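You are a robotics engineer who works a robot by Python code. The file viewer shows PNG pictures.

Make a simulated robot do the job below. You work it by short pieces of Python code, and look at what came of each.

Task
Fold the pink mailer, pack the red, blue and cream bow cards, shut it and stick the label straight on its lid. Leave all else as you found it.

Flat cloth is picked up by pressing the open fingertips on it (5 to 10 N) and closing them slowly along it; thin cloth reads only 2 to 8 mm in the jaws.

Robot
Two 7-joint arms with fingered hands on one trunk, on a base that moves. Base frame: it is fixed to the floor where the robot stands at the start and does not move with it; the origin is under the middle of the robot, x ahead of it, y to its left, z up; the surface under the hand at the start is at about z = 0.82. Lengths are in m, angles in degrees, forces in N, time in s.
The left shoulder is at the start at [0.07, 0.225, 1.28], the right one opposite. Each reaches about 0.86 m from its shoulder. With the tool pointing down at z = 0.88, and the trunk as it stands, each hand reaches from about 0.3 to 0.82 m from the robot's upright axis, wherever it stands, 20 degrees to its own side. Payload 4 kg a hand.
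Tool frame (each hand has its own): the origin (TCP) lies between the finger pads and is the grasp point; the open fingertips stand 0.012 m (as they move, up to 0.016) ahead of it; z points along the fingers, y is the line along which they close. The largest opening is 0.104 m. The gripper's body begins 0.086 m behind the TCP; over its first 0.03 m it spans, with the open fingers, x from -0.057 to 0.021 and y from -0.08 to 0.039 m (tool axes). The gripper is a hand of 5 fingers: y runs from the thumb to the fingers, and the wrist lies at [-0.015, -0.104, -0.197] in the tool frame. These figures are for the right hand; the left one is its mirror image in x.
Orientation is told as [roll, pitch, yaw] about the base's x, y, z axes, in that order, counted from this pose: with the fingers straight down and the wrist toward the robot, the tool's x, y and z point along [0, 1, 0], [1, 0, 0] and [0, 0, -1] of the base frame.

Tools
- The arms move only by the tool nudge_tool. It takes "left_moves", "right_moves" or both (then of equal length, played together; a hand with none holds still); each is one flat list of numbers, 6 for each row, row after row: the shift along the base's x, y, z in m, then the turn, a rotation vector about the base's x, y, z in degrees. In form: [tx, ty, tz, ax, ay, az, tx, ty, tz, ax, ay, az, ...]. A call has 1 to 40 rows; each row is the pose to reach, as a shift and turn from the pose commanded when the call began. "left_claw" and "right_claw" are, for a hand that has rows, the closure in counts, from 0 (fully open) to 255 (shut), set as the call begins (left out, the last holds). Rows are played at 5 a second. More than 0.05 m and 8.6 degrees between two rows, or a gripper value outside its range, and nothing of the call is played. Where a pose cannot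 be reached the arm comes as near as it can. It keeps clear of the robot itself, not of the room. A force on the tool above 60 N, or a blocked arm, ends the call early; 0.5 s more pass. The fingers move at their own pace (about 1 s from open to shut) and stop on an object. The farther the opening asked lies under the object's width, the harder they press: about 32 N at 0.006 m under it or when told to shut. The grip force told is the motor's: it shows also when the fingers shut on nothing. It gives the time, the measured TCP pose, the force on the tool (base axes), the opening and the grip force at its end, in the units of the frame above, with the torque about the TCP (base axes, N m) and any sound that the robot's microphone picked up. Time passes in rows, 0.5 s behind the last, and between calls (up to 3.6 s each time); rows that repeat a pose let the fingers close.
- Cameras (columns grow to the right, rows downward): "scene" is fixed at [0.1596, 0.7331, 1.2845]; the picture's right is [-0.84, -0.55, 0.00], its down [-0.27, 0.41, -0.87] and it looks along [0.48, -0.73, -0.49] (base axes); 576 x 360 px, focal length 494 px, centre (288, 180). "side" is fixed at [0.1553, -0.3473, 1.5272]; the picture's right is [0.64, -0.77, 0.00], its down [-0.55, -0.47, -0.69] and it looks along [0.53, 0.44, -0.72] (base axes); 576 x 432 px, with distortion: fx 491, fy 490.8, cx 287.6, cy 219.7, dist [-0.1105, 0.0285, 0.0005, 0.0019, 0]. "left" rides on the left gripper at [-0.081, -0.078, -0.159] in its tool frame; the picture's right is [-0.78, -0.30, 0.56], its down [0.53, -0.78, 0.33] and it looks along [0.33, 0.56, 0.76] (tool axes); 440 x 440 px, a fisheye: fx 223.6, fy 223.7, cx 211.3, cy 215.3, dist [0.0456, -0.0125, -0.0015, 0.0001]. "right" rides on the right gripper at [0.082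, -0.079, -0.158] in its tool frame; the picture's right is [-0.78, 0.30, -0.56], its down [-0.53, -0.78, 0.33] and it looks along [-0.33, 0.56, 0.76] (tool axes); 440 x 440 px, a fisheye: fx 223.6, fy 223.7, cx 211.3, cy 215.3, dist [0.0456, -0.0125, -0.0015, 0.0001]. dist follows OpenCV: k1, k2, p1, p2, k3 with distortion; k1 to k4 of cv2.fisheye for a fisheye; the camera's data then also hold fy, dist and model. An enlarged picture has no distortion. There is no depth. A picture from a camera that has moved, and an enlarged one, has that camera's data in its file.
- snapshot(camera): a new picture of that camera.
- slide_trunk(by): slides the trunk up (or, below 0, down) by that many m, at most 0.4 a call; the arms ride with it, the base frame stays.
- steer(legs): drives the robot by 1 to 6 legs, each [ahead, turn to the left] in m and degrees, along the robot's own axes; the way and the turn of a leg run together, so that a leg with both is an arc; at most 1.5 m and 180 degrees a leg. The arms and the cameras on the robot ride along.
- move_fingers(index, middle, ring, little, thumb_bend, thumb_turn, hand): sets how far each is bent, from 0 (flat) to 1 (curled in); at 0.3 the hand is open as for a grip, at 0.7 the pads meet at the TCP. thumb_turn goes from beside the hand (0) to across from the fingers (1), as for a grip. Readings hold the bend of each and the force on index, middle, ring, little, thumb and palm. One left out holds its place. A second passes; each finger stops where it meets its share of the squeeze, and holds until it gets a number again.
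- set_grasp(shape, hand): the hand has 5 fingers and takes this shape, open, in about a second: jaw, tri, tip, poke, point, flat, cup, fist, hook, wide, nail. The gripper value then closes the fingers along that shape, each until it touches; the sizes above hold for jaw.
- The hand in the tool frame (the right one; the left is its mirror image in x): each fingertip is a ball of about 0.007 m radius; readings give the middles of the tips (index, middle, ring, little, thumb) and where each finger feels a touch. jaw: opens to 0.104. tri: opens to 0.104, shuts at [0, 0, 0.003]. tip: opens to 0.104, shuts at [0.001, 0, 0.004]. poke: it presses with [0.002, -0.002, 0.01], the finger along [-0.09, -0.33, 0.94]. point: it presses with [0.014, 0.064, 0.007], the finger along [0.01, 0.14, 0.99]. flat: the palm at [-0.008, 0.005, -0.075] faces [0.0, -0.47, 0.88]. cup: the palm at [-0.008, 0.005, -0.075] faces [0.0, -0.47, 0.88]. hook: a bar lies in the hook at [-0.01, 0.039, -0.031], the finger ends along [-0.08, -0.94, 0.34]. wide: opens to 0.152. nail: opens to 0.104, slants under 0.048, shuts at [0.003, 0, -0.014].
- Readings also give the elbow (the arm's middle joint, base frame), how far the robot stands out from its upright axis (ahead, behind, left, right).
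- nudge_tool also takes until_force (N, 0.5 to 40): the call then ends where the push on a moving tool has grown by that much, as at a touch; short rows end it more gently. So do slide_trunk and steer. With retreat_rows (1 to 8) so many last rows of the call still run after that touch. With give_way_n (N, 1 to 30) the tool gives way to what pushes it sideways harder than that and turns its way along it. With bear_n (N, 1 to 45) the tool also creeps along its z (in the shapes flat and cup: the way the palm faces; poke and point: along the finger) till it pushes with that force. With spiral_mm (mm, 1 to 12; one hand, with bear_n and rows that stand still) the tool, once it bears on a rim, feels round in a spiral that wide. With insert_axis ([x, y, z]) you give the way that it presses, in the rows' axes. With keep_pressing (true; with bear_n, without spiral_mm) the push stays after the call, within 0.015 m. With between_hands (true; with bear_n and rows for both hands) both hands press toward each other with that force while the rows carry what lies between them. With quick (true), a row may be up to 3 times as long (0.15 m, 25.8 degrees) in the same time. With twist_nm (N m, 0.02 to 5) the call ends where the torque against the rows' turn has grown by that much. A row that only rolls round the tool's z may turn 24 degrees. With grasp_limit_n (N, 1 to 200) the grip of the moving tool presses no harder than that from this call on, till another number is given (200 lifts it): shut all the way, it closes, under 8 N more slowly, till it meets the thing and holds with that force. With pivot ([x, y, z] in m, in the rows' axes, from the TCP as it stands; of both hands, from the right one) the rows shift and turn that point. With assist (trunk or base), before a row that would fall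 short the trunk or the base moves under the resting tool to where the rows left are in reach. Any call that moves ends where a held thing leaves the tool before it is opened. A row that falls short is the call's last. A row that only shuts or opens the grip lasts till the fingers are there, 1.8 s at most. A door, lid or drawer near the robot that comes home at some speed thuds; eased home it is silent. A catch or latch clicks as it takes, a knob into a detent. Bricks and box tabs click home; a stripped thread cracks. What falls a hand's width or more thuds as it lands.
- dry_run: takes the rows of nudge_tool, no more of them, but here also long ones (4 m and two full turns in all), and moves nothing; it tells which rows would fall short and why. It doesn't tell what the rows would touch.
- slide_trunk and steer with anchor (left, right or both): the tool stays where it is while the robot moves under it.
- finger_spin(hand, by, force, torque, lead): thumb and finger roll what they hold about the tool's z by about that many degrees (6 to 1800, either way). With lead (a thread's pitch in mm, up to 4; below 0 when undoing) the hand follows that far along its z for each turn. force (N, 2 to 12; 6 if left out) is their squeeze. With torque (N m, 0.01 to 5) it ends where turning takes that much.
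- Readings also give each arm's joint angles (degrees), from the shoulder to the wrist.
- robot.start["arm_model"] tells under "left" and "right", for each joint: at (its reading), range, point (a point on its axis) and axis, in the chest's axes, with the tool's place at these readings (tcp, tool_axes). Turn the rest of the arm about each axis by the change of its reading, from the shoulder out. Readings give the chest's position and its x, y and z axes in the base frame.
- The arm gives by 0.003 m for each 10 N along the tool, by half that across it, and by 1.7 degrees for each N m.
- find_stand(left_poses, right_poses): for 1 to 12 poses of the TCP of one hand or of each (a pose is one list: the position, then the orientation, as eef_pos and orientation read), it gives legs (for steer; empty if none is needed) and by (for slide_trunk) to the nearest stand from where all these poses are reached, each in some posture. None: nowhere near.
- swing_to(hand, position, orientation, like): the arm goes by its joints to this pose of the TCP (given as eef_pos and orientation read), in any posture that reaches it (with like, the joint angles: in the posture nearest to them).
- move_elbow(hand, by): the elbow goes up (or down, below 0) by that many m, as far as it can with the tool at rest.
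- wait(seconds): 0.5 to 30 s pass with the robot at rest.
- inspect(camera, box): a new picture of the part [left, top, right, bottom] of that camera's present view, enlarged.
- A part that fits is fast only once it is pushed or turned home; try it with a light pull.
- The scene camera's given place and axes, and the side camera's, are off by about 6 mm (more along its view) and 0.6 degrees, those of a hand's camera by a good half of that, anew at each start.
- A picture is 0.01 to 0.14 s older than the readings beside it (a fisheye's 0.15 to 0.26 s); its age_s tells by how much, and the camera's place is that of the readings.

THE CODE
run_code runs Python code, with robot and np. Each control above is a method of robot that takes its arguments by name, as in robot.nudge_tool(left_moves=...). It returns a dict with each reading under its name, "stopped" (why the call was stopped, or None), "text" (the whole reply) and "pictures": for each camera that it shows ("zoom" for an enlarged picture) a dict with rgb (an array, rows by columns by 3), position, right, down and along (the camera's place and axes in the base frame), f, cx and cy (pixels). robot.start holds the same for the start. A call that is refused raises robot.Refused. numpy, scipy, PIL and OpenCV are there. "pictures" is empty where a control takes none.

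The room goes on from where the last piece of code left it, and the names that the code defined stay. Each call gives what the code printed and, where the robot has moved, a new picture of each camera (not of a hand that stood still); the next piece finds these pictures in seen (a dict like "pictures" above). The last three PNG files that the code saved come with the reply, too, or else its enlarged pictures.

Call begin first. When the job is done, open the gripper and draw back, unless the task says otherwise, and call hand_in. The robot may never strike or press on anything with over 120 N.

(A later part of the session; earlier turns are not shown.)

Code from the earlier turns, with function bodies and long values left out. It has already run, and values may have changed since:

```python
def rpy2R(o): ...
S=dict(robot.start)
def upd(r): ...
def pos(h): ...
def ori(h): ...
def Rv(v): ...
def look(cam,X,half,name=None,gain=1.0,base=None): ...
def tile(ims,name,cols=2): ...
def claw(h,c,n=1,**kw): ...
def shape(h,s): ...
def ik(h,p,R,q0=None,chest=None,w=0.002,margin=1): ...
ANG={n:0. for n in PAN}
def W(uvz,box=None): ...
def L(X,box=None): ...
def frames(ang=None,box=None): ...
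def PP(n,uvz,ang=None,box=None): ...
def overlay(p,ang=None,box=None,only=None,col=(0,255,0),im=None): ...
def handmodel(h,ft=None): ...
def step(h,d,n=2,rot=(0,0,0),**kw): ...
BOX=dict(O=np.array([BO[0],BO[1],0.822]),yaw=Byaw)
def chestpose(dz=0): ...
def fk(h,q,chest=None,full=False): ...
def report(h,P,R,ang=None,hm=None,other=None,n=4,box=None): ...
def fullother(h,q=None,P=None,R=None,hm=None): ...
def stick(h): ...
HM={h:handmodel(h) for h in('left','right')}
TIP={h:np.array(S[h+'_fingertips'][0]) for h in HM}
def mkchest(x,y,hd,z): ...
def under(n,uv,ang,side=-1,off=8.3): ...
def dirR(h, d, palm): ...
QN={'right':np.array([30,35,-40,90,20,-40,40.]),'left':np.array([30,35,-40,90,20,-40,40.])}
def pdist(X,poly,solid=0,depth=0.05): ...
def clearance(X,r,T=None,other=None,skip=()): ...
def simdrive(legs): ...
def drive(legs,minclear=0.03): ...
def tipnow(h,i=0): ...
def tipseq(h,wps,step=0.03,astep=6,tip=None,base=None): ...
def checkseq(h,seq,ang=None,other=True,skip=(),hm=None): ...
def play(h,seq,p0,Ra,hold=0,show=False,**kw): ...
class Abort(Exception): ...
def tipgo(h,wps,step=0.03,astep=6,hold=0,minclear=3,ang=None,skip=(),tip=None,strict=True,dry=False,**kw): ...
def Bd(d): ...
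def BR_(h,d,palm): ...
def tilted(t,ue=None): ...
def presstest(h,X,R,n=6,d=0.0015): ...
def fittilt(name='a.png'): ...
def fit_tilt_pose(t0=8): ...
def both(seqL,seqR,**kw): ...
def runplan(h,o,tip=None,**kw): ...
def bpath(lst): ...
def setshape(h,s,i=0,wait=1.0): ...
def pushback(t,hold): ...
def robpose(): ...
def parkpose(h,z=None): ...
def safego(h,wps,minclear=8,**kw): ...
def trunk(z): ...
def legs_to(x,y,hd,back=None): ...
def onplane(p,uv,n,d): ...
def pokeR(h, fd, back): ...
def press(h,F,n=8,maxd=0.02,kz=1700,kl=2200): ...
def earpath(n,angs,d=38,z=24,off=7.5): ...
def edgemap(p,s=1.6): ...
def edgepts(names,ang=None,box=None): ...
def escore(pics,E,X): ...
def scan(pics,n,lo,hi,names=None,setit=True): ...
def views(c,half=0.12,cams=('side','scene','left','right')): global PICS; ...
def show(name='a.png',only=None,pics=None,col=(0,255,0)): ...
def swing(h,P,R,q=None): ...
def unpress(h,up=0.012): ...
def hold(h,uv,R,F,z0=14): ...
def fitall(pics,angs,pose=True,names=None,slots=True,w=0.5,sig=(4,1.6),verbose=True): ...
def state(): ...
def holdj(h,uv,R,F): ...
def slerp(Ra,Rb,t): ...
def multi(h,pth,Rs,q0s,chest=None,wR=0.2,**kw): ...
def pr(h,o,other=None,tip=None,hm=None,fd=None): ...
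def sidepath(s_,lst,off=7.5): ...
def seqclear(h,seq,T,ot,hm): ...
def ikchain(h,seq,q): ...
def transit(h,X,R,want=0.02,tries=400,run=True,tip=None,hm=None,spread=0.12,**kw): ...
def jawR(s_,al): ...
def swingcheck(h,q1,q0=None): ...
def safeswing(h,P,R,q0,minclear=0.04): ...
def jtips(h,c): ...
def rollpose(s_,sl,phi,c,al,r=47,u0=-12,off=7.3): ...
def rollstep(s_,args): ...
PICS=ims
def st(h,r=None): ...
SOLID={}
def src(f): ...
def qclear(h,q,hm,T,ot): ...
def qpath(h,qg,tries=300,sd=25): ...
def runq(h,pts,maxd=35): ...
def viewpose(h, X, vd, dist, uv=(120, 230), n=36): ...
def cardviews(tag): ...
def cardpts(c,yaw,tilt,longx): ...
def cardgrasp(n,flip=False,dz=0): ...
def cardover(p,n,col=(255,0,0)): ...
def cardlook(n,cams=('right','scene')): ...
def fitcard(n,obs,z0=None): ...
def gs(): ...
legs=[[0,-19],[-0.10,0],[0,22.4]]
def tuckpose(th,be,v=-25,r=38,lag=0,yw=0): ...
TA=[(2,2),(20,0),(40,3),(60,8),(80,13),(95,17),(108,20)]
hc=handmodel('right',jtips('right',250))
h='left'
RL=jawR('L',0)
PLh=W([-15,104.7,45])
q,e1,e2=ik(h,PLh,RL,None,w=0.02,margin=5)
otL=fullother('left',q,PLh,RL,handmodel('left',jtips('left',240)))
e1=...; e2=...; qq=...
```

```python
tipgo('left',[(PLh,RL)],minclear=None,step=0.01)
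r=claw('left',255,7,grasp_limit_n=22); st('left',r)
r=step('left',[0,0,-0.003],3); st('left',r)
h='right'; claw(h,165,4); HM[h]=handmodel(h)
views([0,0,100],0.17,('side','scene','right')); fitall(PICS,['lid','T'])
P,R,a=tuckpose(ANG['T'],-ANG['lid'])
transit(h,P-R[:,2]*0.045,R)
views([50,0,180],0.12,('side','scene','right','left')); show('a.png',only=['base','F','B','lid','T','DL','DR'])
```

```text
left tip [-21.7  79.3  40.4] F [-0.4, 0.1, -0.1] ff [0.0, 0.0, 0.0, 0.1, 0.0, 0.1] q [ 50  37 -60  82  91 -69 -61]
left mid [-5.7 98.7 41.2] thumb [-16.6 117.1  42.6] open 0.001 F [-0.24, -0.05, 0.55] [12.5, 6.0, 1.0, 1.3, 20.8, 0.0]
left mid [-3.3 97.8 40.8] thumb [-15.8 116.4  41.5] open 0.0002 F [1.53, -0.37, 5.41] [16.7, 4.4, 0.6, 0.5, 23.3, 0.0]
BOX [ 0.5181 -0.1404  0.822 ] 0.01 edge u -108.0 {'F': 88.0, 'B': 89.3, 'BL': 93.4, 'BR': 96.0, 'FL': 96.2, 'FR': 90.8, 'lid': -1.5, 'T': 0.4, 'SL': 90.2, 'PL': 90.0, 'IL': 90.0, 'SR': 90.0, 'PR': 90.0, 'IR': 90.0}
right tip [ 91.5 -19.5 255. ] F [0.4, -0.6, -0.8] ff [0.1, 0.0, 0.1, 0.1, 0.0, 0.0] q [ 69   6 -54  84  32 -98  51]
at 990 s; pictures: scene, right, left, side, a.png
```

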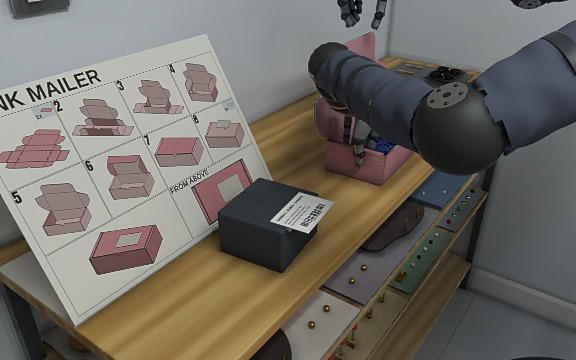

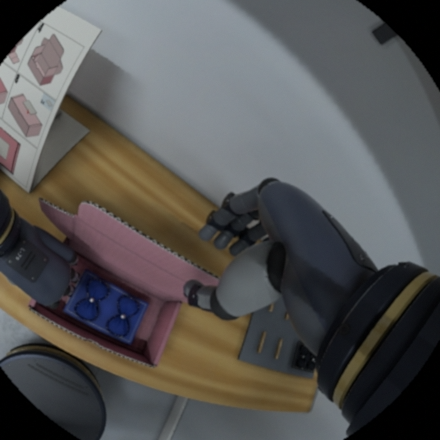

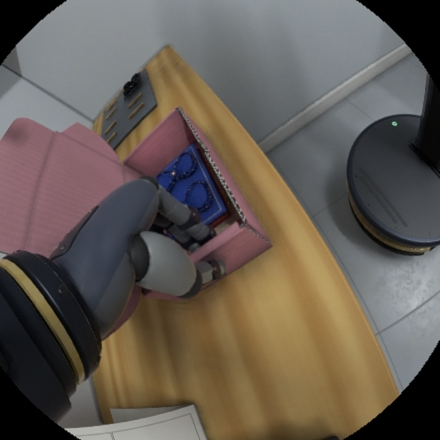

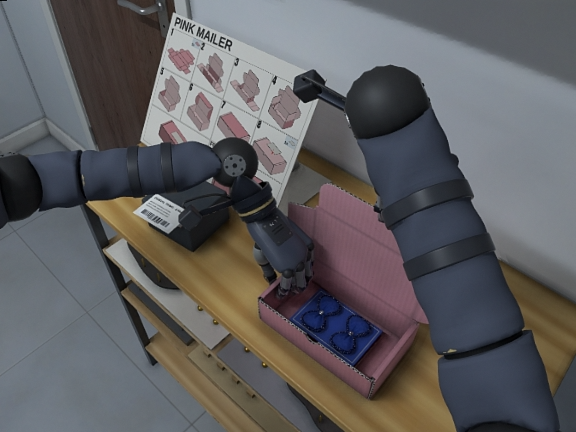

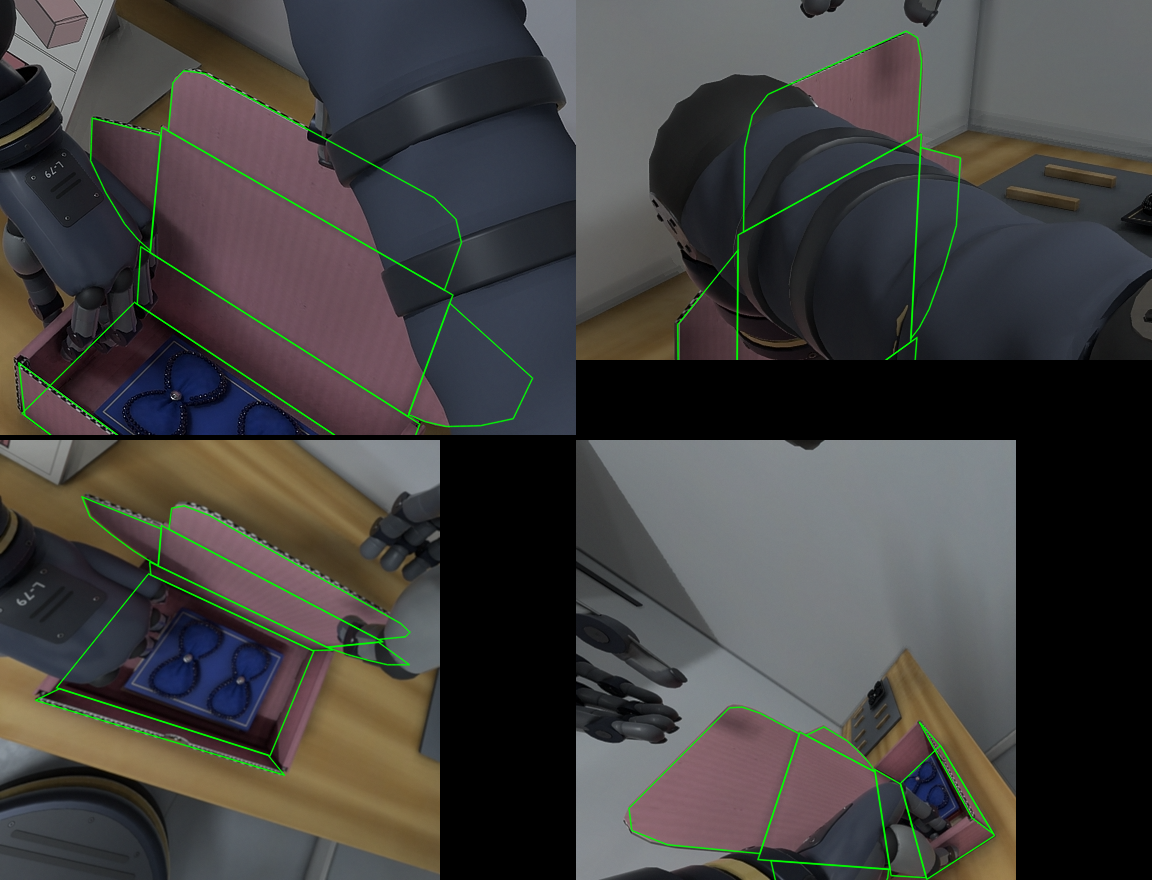

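```python
tipgo(h,[(P,R)],minclear=None,step=0.01)
r=claw(h,255,7,grasp_limit_n=18); st(h,r); print(S['right_torque'])
def tuckto(lst,**kw):
    w=[tuckpose(*a,**kw) for a in lst]
    r=tipgo('right',[(P,R) for P,R,a in w],0.008,4,minclear=None,hold=2); ANG.update(w[-1][2])
    print('   T',lst[-1],'meanF',S['right_mean force'],'tq',S['right_torque'],'open',S['right_opening'],'| L',S['left_mean force'],S['left_torque'])
tuckto([(10,0),(20,0)]); tuckto([(40,3)]); tuckto([(60,8)])
views([50,0,160],0.13,('side','scene','right','left')); show('a.png',only=['base','F','B','lid','T','DL','DR'])
```

```text
right tip [ 89.7 -18.9 210.6] F [0.6, -0.7, -0.4] ff [0.0, 0.0, 0.0, 0.0, 0.0, 0.0] q [ 67   9 -60  84  33 -93  55]
right mid [ 68.  -34.7 213. ] thumb [ 54.7 -23.8 213.4] open 0.0 F [0.1, -0.63, 0.42] [10.7, 3.4, 2.5, 1.4, 18.1, 0.1]
[-0.02, 0.07, 0.09]
right tip [ 52.2 -17.  211.1] F [-1.3, -3.7, 5.2] ff [15.7, 2.1, 2.2, 3.6, 23.3, 0.0] q [ 61  15 -67 103  11 -89  66]
   T (20, 0) meanF [-0.39, -2.24, 4.89] tq [-0.07, 0.11, 0.11] open 0.0 | L [-0.2, 0.96, 4.22] [0.01, -0.03, 0.05]
right tip [ 50.  -17.1 211.7] F [-2.1, -7.2, 11.6] ff [12.4, 3.2, 2.4, 6.3, 22.1, 0.0] q [ 56  18 -75 108 -12 -84  76]
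   T (40, 3) meanF [-2.21, -6.52, 11.41] tq [-0.21, 0.16, 0.22] open 0.0 | L [1.2, 0.89, 2.9] [0.03, -0.04, 0.04]
right tip [ 52.1 -18.8 200.4] F [-1.1, -3.5, 10.0] ff [13.3, 4.4, 2.9, 2.6, 16.3, 0.1] q [ 52  19 -82 105 -34 -80  86]
   T (60, 8) meanF [-1.02, -4.2, 9.57] tq [-0.18, -0.02, 0.08] open 0.0 | L [1.5, 0.68, 3.95] [0.02, 0.0, 0.11]
at 1001 s; pictures: scene, right, side, a.png
```

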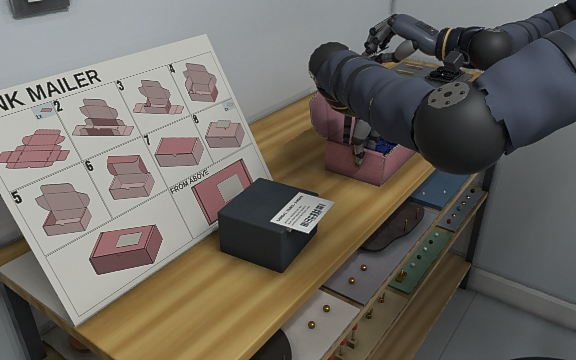

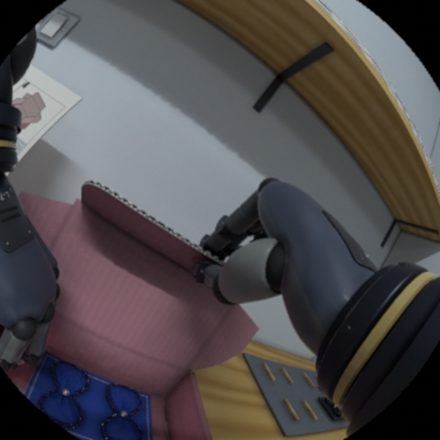

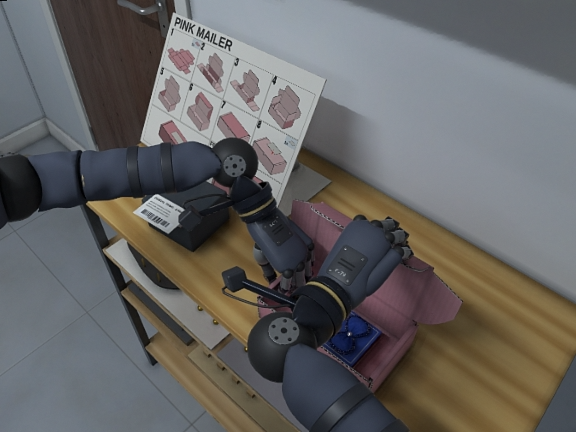

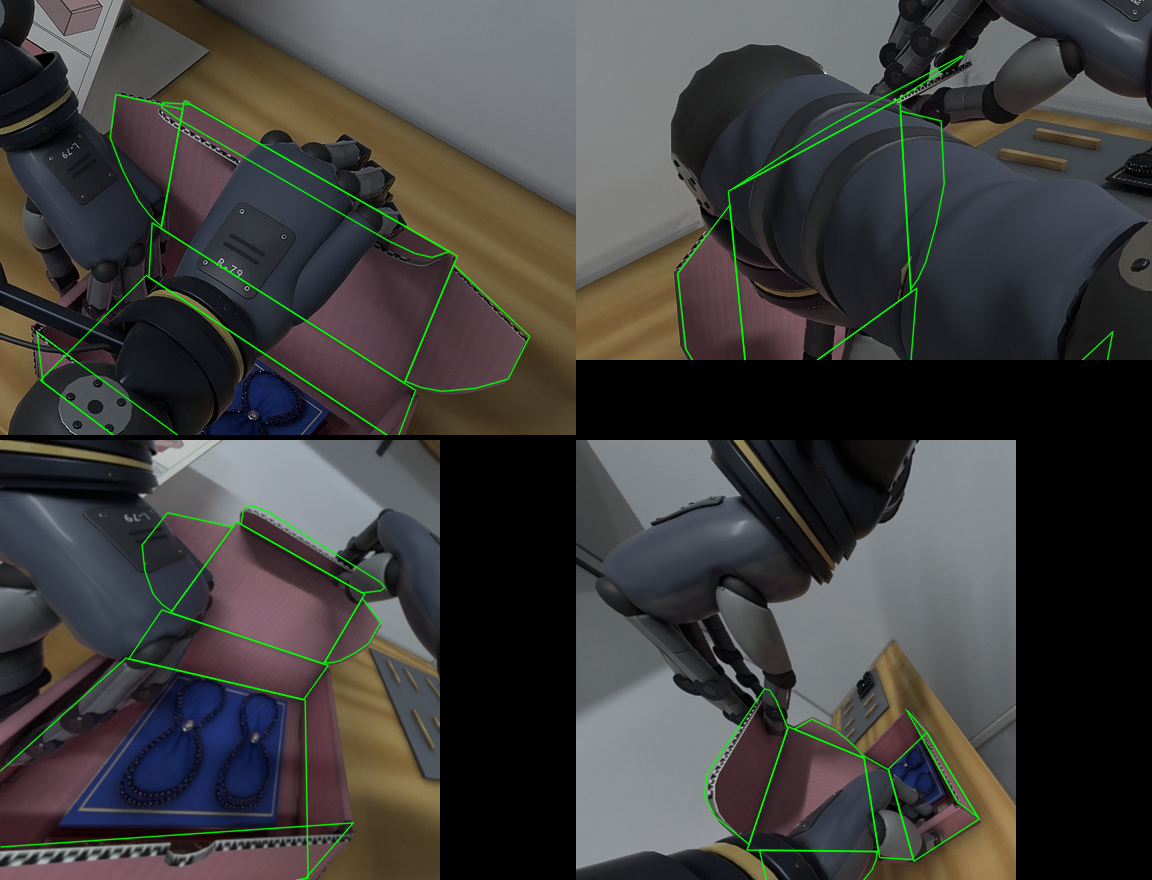

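```python
tuckto([(80,13),(95,17),(108,20)])
pk=[look('left',W([50,0,160]),0.13),look('right',W([50,0,160]),0.13)]; ims=[overlay(p,only=['lid','T','DL','DR']) for p in pk]
r=claw(h,150,2)
w=[tuckpose(*a) for a in [(95,14),(80,6),(72,1)]]
tipgo(h,[(P,R) for P,R,a in w],0.01,5,minclear=None); P,R,a=w[-1]; ANG.update(a); print(S['right_finger forces'])
tipgo(h,[(P-R[:,2]*0.07,R),(P-R[:,2]*0.08+Bd([0,-0.12,0.03]),R)],0.02,5,minclear=None)
views([40,0,150],0.13,('side','scene','right','left')); fitall(PICS,['lid','T'],pose=False); fitall(PICS,['lid','T']); tile([overlay(p,only=['base','F','B','lid','T','DL','DR']) for p in PICS]+ims,'a.png')
```

```text
right tip [ 67.9 -21.  174.2] F [-1.0, -0.9, 5.9] ff [12.8, 4.4, 3.3, 1.7, 15.7, 0.0] q [ 46  12 -94  73 -79 -86 120]
   T (108, 20) meanF [-1.52, -0.66, 7.15] tq [-0.17, -0.01, -0.01] open 0.0 | L [0.68, -0.31, 4.08] [0.01, -0.02, 0.05]
right tip [ 40.6 -19.8 212.7] F [0.6, -0.4, 1.0] ff [0.1, 0.1, 0.0, 0.1, 0.0, 0.1] q [ 45  19 -88  98 -62 -81  99]
[0.1, 0.1, 0.0, 0.1, 0.0, 0.1]
right tip [ -31.7 -138.8  273.1] F [-0.3, 0.5, -0.1] ff [0.0, 0.1, 0.1, 0.0, 0.0, 0.0] q [ 45  44 -89 128 -62 -84  96]
BOX [ 0.5181 -0.1404  0.822 ] 0.01 edge u -108.0 {'F': 88.0, 'B': 89.3, 'BL': 93.4, 'BR': 96.0, 'FL': 96.2, 'FR': 90.8, 'lid': -10.1, 'T': 81.3, 'SL': 90.2, 'PL': 90.0, 'IL': 90.0, 'SR': 90.0, 'PR': 90.0, 'IR': 90.0}
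BOX [ 0.5179 -0.139   0.822 ] -0.77 edge u -107.7 {'F': 88.0, 'B': 89.3, 'BL': 93.4, 'BR': 96.0, 'FL': 96.2, 'FR': 90.8, 'lid': -9.6, 'T': 80.5, 'SL': 90.2, 'PL': 90.0, 'IL': 90.0, 'SR': 90.0, 'PR': 90.0, 'IR': 90.0}
at 1009 s; pictures: scene, right, side, a.png
```

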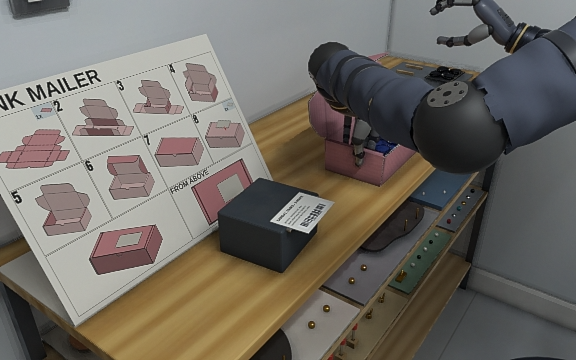

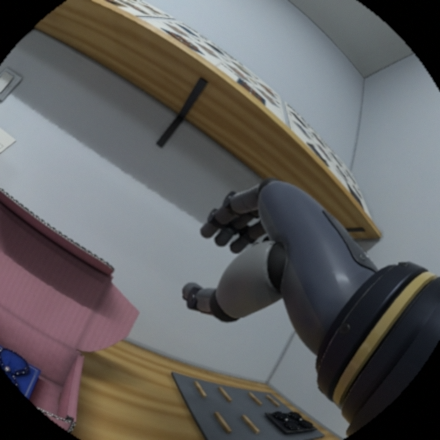

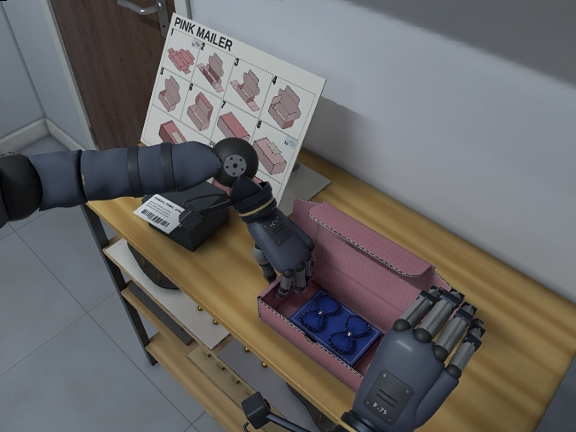

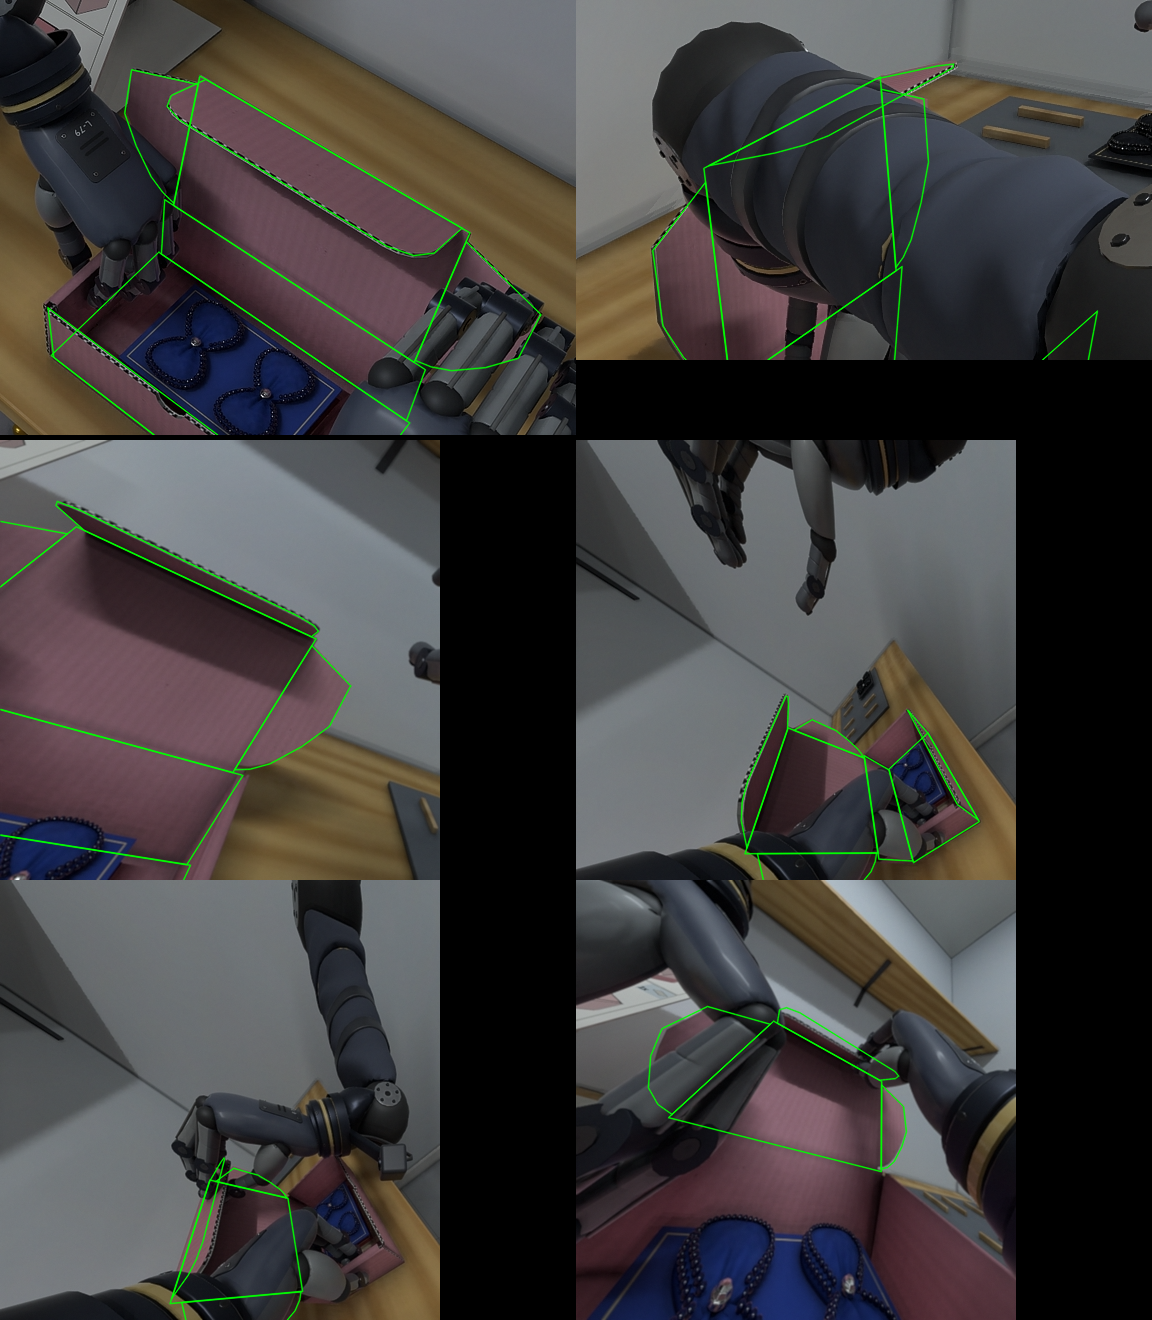

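```python
h='right'
setshape(h,'poke',0,2.0)
def dustpath(s_,lst,s=62,w=41,off=8.5):
    sg=1 if s_=='L' else -1; out=[]
    for th,ph in lst:
        a={'D'+s_:th,'lid':ph}; out.append((under('D'+s_,(122+s,sg*(97.5+w)),a,off=off),a))
    return out
DP=[(-2,-10),(20,1),(40,8),(60,6),(80,-2),(100,-11),(114,-14)]
pth=dustpath('R',DP)
SOLID.clear(); ot=fullother('left')
Rs=[pokeR(h,[-0.3,1,-0.3],[1,0,0.3]),pokeR(h,[0,1,-0.5],[1,0,1])]
c,o=multi(h,pth,Rs,[QN[h],S[h+'_joint angles']],other=ot,wR=0.25); print(c); pr(h,o,ot)
```

```text
right poke [[0.0019, -0.0012, 0.0028], [-0.0094, -0.0037, -0.0465], [-0.0247, -0.0072, -0.0555], [-0.0381, -0.0076, -0.062], [0.0062, -0.0025, -0.0408]]
0.015570450614331795
{'DR': -2, 'lid': -10} [  81 -138  122] fing [-0.29  0.9  -0.32] y [0.96 0.04 0.27] q [ 27   6   6  59  97 -64 -23] indexT-DR 0; index2-DR 3; thumb2-DR 12
{'DR': 20, 'lid': 1} [  53 -139  125] fing [-0.29  0.9  -0.32] y [0.96 0.04 0.27] q [ 22   6   6  68  97 -64 -19] indexT-DR 0; index2-DR 5
{'DR': 40, 'lid': 8} [  32 -134  122] fing [-0.29  0.9  -0.32] y [0.96 0.04 0.27] q [ 18   6   6  73  96 -63 -18] indexT-DR 0; index2-DR 6
{'DR': 60, 'lid': 6} [  23 -125  122] fing [-0.29  0.9  -0.32] y [0.96 0.04 0.27] q [ 16   5   5  76  96 -62 -17] indexT-DR 0; index2-DR 6
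{'DR': 80, 'lid': -2} [  24 -113  127] fing [-0.29  0.9  -0.32] y [0.96 0.04 0.27] q [ 16   4   4  77  94 -61 -16] indexT-DR 0; index2-DR 6
{'DR': 100, 'lid': -11} [ 31 -99 132] fing [-0.29  0.9  -0.32] y [0.96 0.04 0.27] q [ 17   3   3  77  93 -60 -15] indexT-DR 0; index2-DR 4
{'DR': 114, 'lid': -14} [ 36 -89 133] fing [-0.29  0.9  -0.32] y [0.96 0.04 0.27] q [ 17   2   2  76  92 -59 -15] indexT-DR 0; index2-DR 3
at 1013 s; pictures: scene, right, side
```

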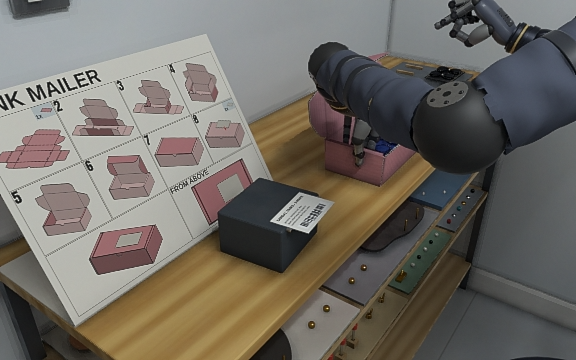

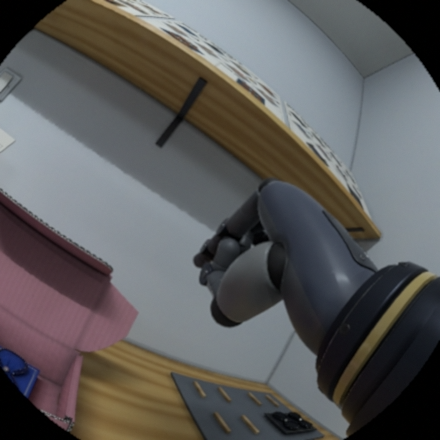

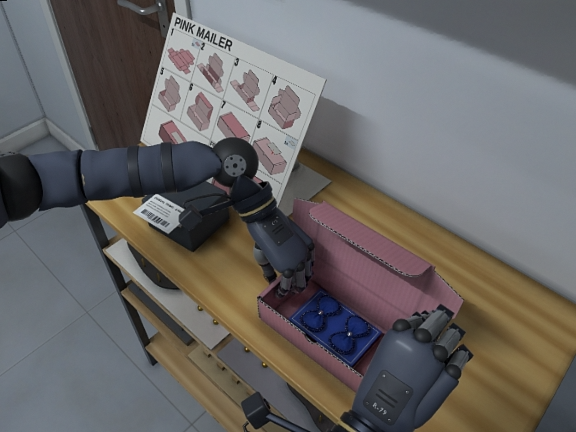

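```python
for ph in (-10,0,8,15): print(ph,checkseq('left',[(pos('left'),ori('left'))],{'lid':ph},skip=('SL','IL','PL','FL','BL'))[:3])
Rdr=o[0][2]; X0=pth[0][0]+Bd([0.014,-0.004,0])
wp=transit(h,X0,Rdr,run=False); print(len(wp))
```

```text
-10 [(25.8, 'B', 'little2', 0), (25.8, 'lid', 'little2', 0), (27.1, 'DL', 'little2', 0)]
0 [(15.7, 'DL', 'palm', 0), (20.4, 'lid', 'palm', 0), (25.8, 'B', 'little2', 0)]
8 [(2.8, 'DL', 'palm', 0), (10.5, 'lid', 'palm', 0), (21.8, 'T', 'palm', 0)]
15 [(-7.6, 'DL', 'palm', 0), (1.5, 'lid', 'palm', 0), (17.8, 'T', 'palm', 0)]
3
at 1013 s; pictures: scene, side
```

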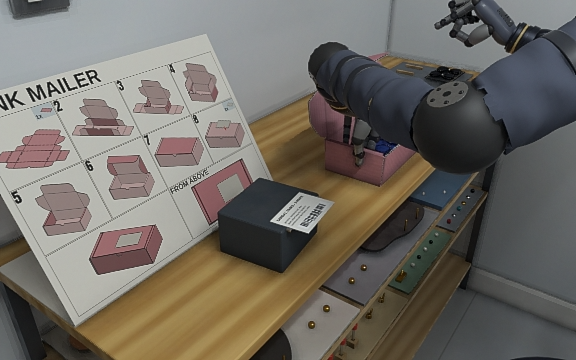

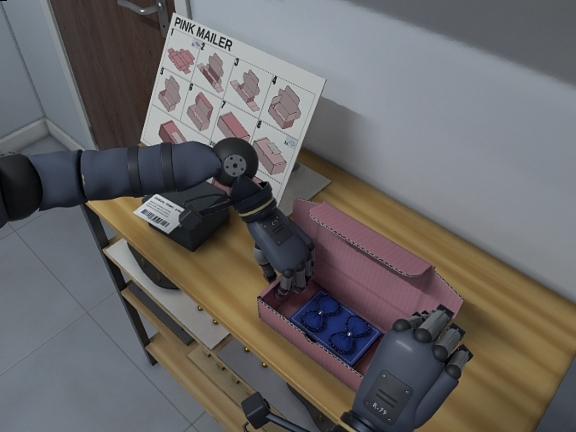

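```python
tipgo(h,wp,0.04,7.5,minclear=None)
r=claw('left',255,3,grasp_limit_n=28)
for k in range(4):
    f=S['left_mean force'][2]
    if f>12: break
    r=step('left',[0,0,-min(0.003,(14-f)/2000)],3)
st('left',r)
views([0,0,100],0.17,('side','scene','left','right')); fitall(PICS,['lid'])
pth=dustpath('R',DP)
def pushpath(h,pth,R,i0,i1,hold=1):
    r=tipgo(h,[(X,R) for X,a in pth[i0:i1]],0.007,4,minclear=None,hold=hold); ANG.update(pth[i1-1][1])
    o_='left' if h=='right' else 'right'; print('   other',S[o_+'_wrist_force'],S[o_+'_torque'])
pushpath(h,pth,Rdr,0,4)
views([40,-60,120],0.13,('side','scene','left','right')); show('a.png',only=['base','F','B','lid','T','DL','DR','SR'])
```

```text
right tip [  96.9 -141.3  121.6] F [-0.2, 0.4, -0.1] ff [0.1, 0.0, 0.0, 0.0, 0.1, 0.1] q [ 34  19 -23  52 -51  52 148]
left mid [-6.5 95.3 39.7] thumb [-15.7 113.9  40.8] open 0.0001 F [-1.51, 2.28, 12.39] [19.1, 4.0, 3.0, 0.1, 28.3, 0.1]
BOX [ 0.5172 -0.139   0.822 ] -1.01 edge u -107.0 {'F': 88.0, 'B': 89.3, 'BL': 93.4, 'BR': 96.0, 'FL': 96.2, 'FR': 90.8, 'lid': -9.9, 'T': 80.5, 'SL': 90.2, 'PL': 90.0, 'IL': 90.0, 'SR': 90.0, 'PR': 90.0, 'IR': 90.0}
right tip [  21.4 -129.8  124.5] F [1.7, -1.7, 0.2] ff [2.7, 0.1, 0.0, 0.0, 0.0, 0.1] q [ 18  25 -22  76 -53  43 154]
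   other [-0.8, 1.1, 13.0] [0.05, -0.03, -0.11]
at 1022 s; pictures: scene, right, side, a.png
```

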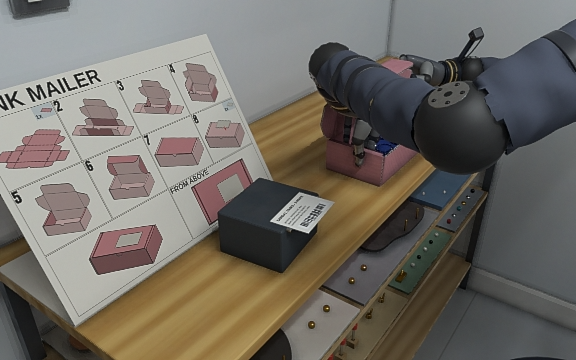

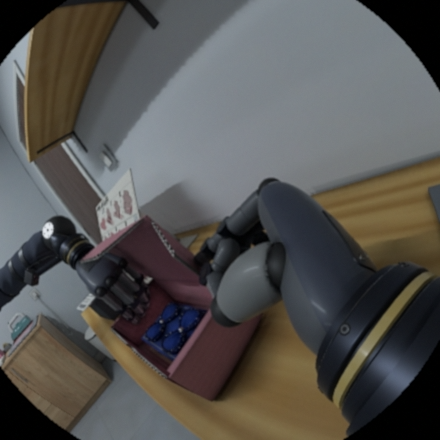

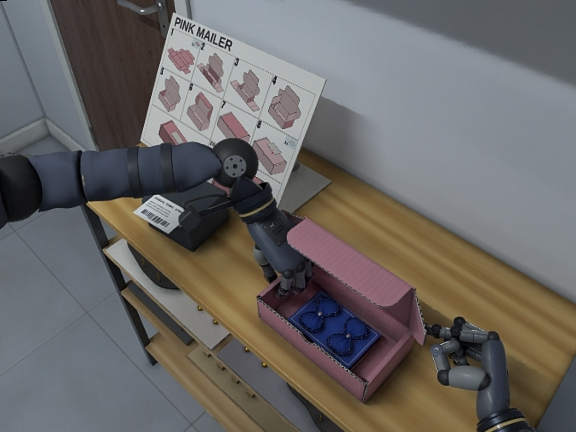

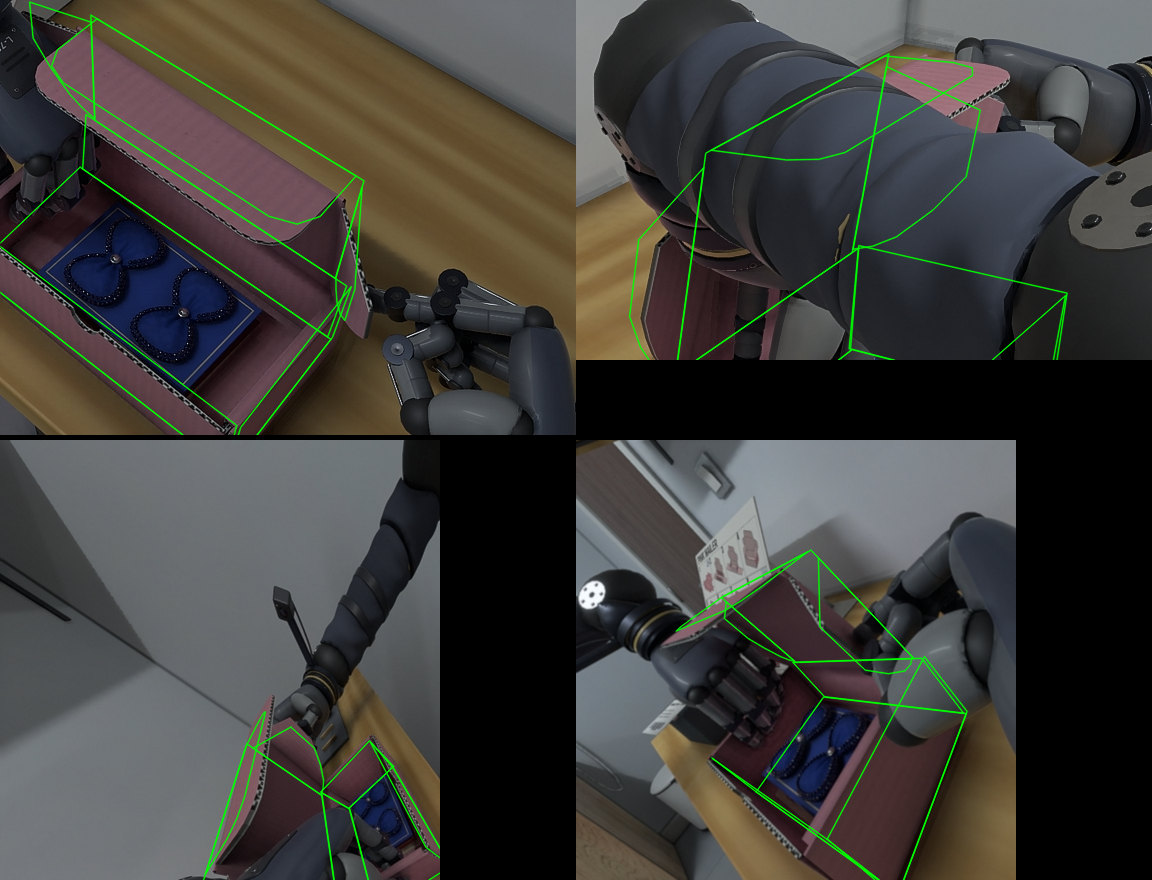

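```python
ANG['lid']=13; ANG['DR']=50
fitall([PICS[0],PICS[1],PICS[3]],['lid','DR']); show('a.png',only=['base','F','B','lid','T','DL','DR','SR'])
Rp,t=frames()['DR']; print((tipnow(h)-t)@Rp*1000, S['left_finger forces'])
```

```text
BOX [ 0.5107 -0.1361  0.822 ] -2.26 edge u -100.4 {'F': 88.0, 'B': 89.3, 'BL': 93.4, 'BR': 96.0, 'FL': 96.2, 'FR': 90.8, 'lid': 9.9, 'DR': 41.3, 'T': 80.5, 'SL': 90.2, 'PL': 90.0, 'IL': 90.0, 'SR': 90.0, 'PR': 90.0, 'IR': 90.0}
[ 187.3184 -135.8975   -8.5343] [18.8, 4.3, 3.9, 0.8, 28.8, 0.0]
at 1022 s; pictures: a.png
```

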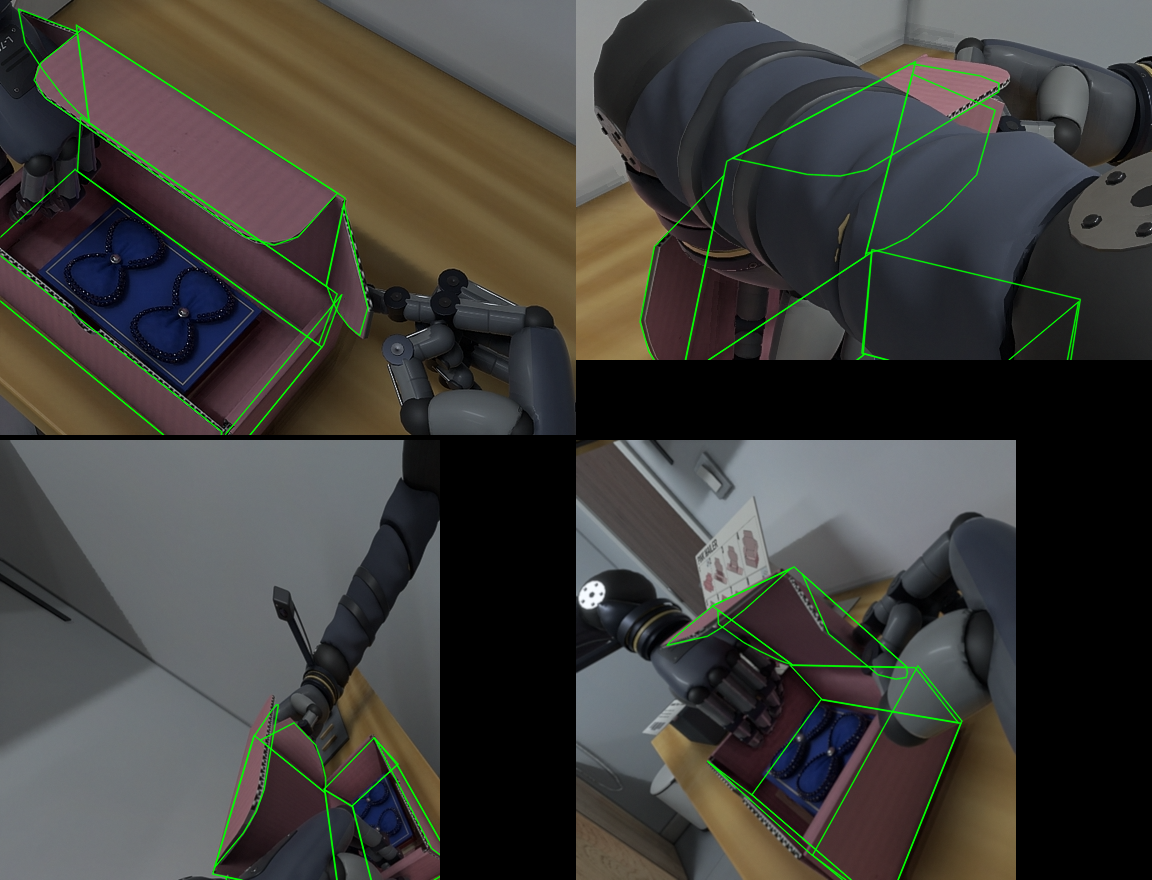

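```python
BOX['O']=np.array([0.514,-0.1375,0.822]); BOX['yaw']=-1.8
pth=dustpath('R',[(60,8),(80,0),(95,-7)],off=5)
pushpath(h,pth,Rdr,0,3)
views([40,-60,120],0.13,('side','scene','left','right')); fitall(PICS,['lid','DR']); show('a.png',only=['base','F','B','lid','T','DL','DR','SR'])
Rp,t=frames()['DR']; print((tipnow(h)-t)@Rp*1000)
```

```text
right tip [ 26.9 -97.7 129.4] F [-1.6, -2.5, 0.8] ff [2.6, 0.0, 0.1, 0.0, 0.1, 0.1] q [ 19  23 -24  79 -56  39 157]
   other [0.0, 2.2, 12.4] [0.06, -0.01, -0.04]
BOX [ 0.5131 -0.1387  0.822 ] -1.08 edge u -102.9 {'F': 88.0, 'B': 89.3, 'BL': 93.4, 'BR': 96.0, 'FL': 96.2, 'FR': 90.8, 'lid': -0.9, 'DR': 91.3, 'T': 80.5, 'SL': 90.2, 'PL': 90.0, 'IL': 90.0, 'SR': 90.0, 'PR': 90.0, 'IR': 90.0}
[ 187.4041 -132.7352   -0.0309]
at 1024 s; pictures: scene, right, side, a.png
```

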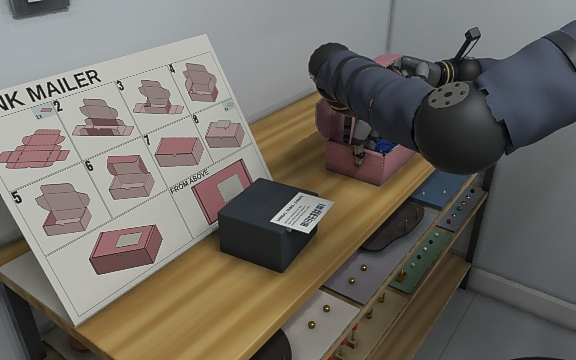

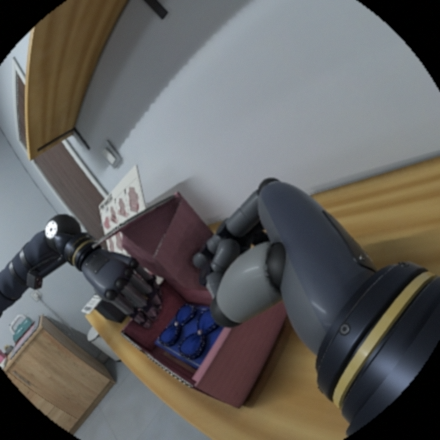

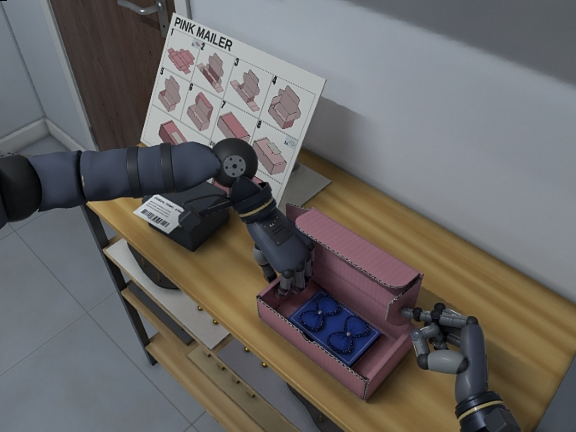

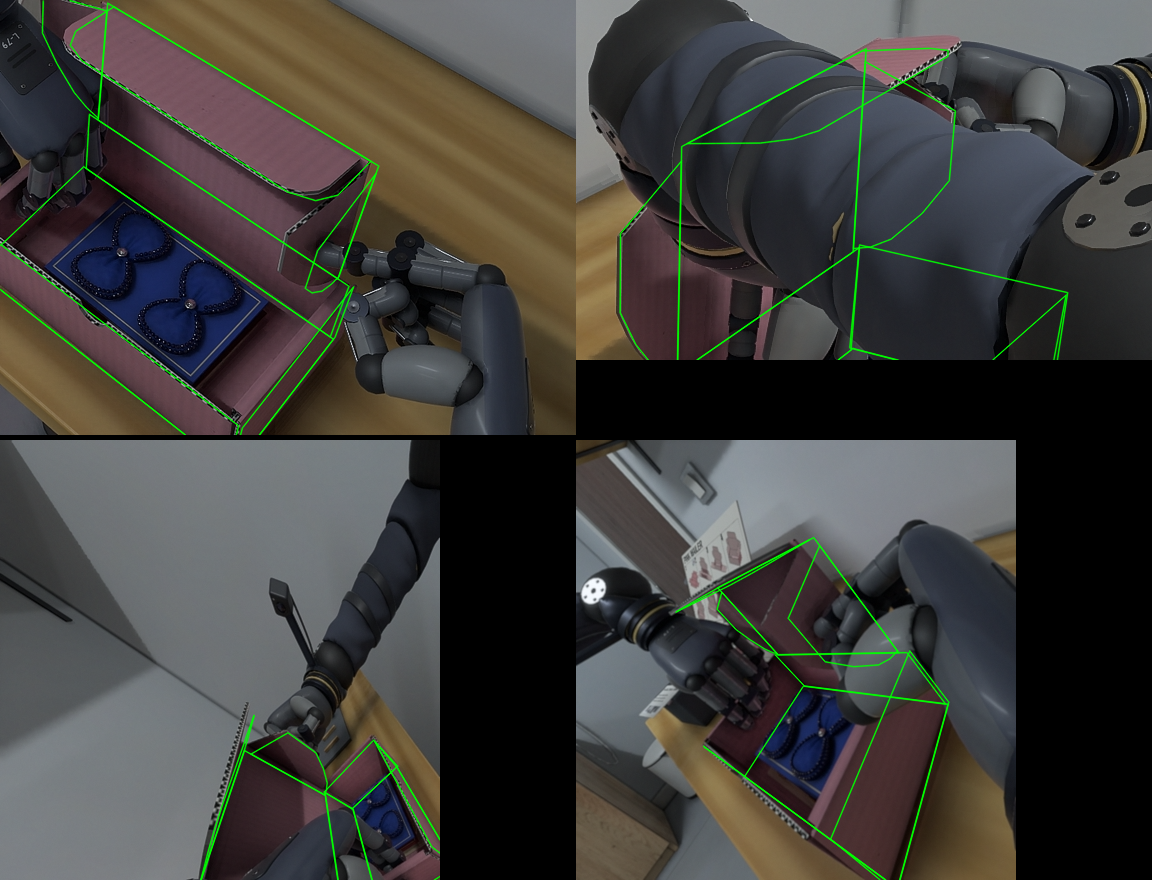

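```python
X=pos(h)+ori(h)@TIP[h]
tipgo(h,[(X+Bd([0.008,0.010,0.002]),Rdr)],0.005,4,minclear=None,hold=3)
tipgo(h,[(X+Bd([0.0,-0.03,0.0]),Rdr),(X+Bd([-0.02,-0.09,0.02]),Rdr)],0.012,4,minclear=None)
r=step('left',[0,0,0.003],3); st('left',r)
ANG.update(DR=85,lid=-6)
views([40,-40,120],0.14,('side','scene','left','right')); fitall(PICS,['lid','DR','T']); show('a.png',only=['base','F','B','lid','T','DL','DR','SR'])
```

```text
right tip [ 35.9 -87.2 132.1] F [-0.3, -2.5, -0.2] ff [1.7, 0.0, 0.1, 0.0, 0.0, 0.1] q [ 20  22 -26  77 -56  38 157]
right tip [   7.6 -186.1  150.5] F [-0.2, -0.3, 0.0] ff [0.0, 0.0, 0.0, 0.1, 0.0, 0.0] q [ 14  32 -17  82 -50  46 157]
left mid [-1.9 94.1 39.9] thumb [-11.5 113.1  40.3] open 0.0001 F [-0.14, -0.22, 7.76] [20.2, 4.1, 2.0, 0.3, 26.5, 0.0]
BOX [ 0.5174 -0.1394  0.822 ] -0.54 edge u -107.2 {'F': 88.0, 'B': 89.3, 'BL': 93.4, 'BR': 96.0, 'FL': 96.2, 'FR': 90.8, 'lid': 1.2, 'DR': 84.2, 'T': 77.2, 'SL': 90.2, 'PL': 90.0, 'IL': 90.0, 'SR': 90.0, 'PR': 90.0, 'IR': 90.0}
at 1029 s; pictures: scene, right, side, a.png
```

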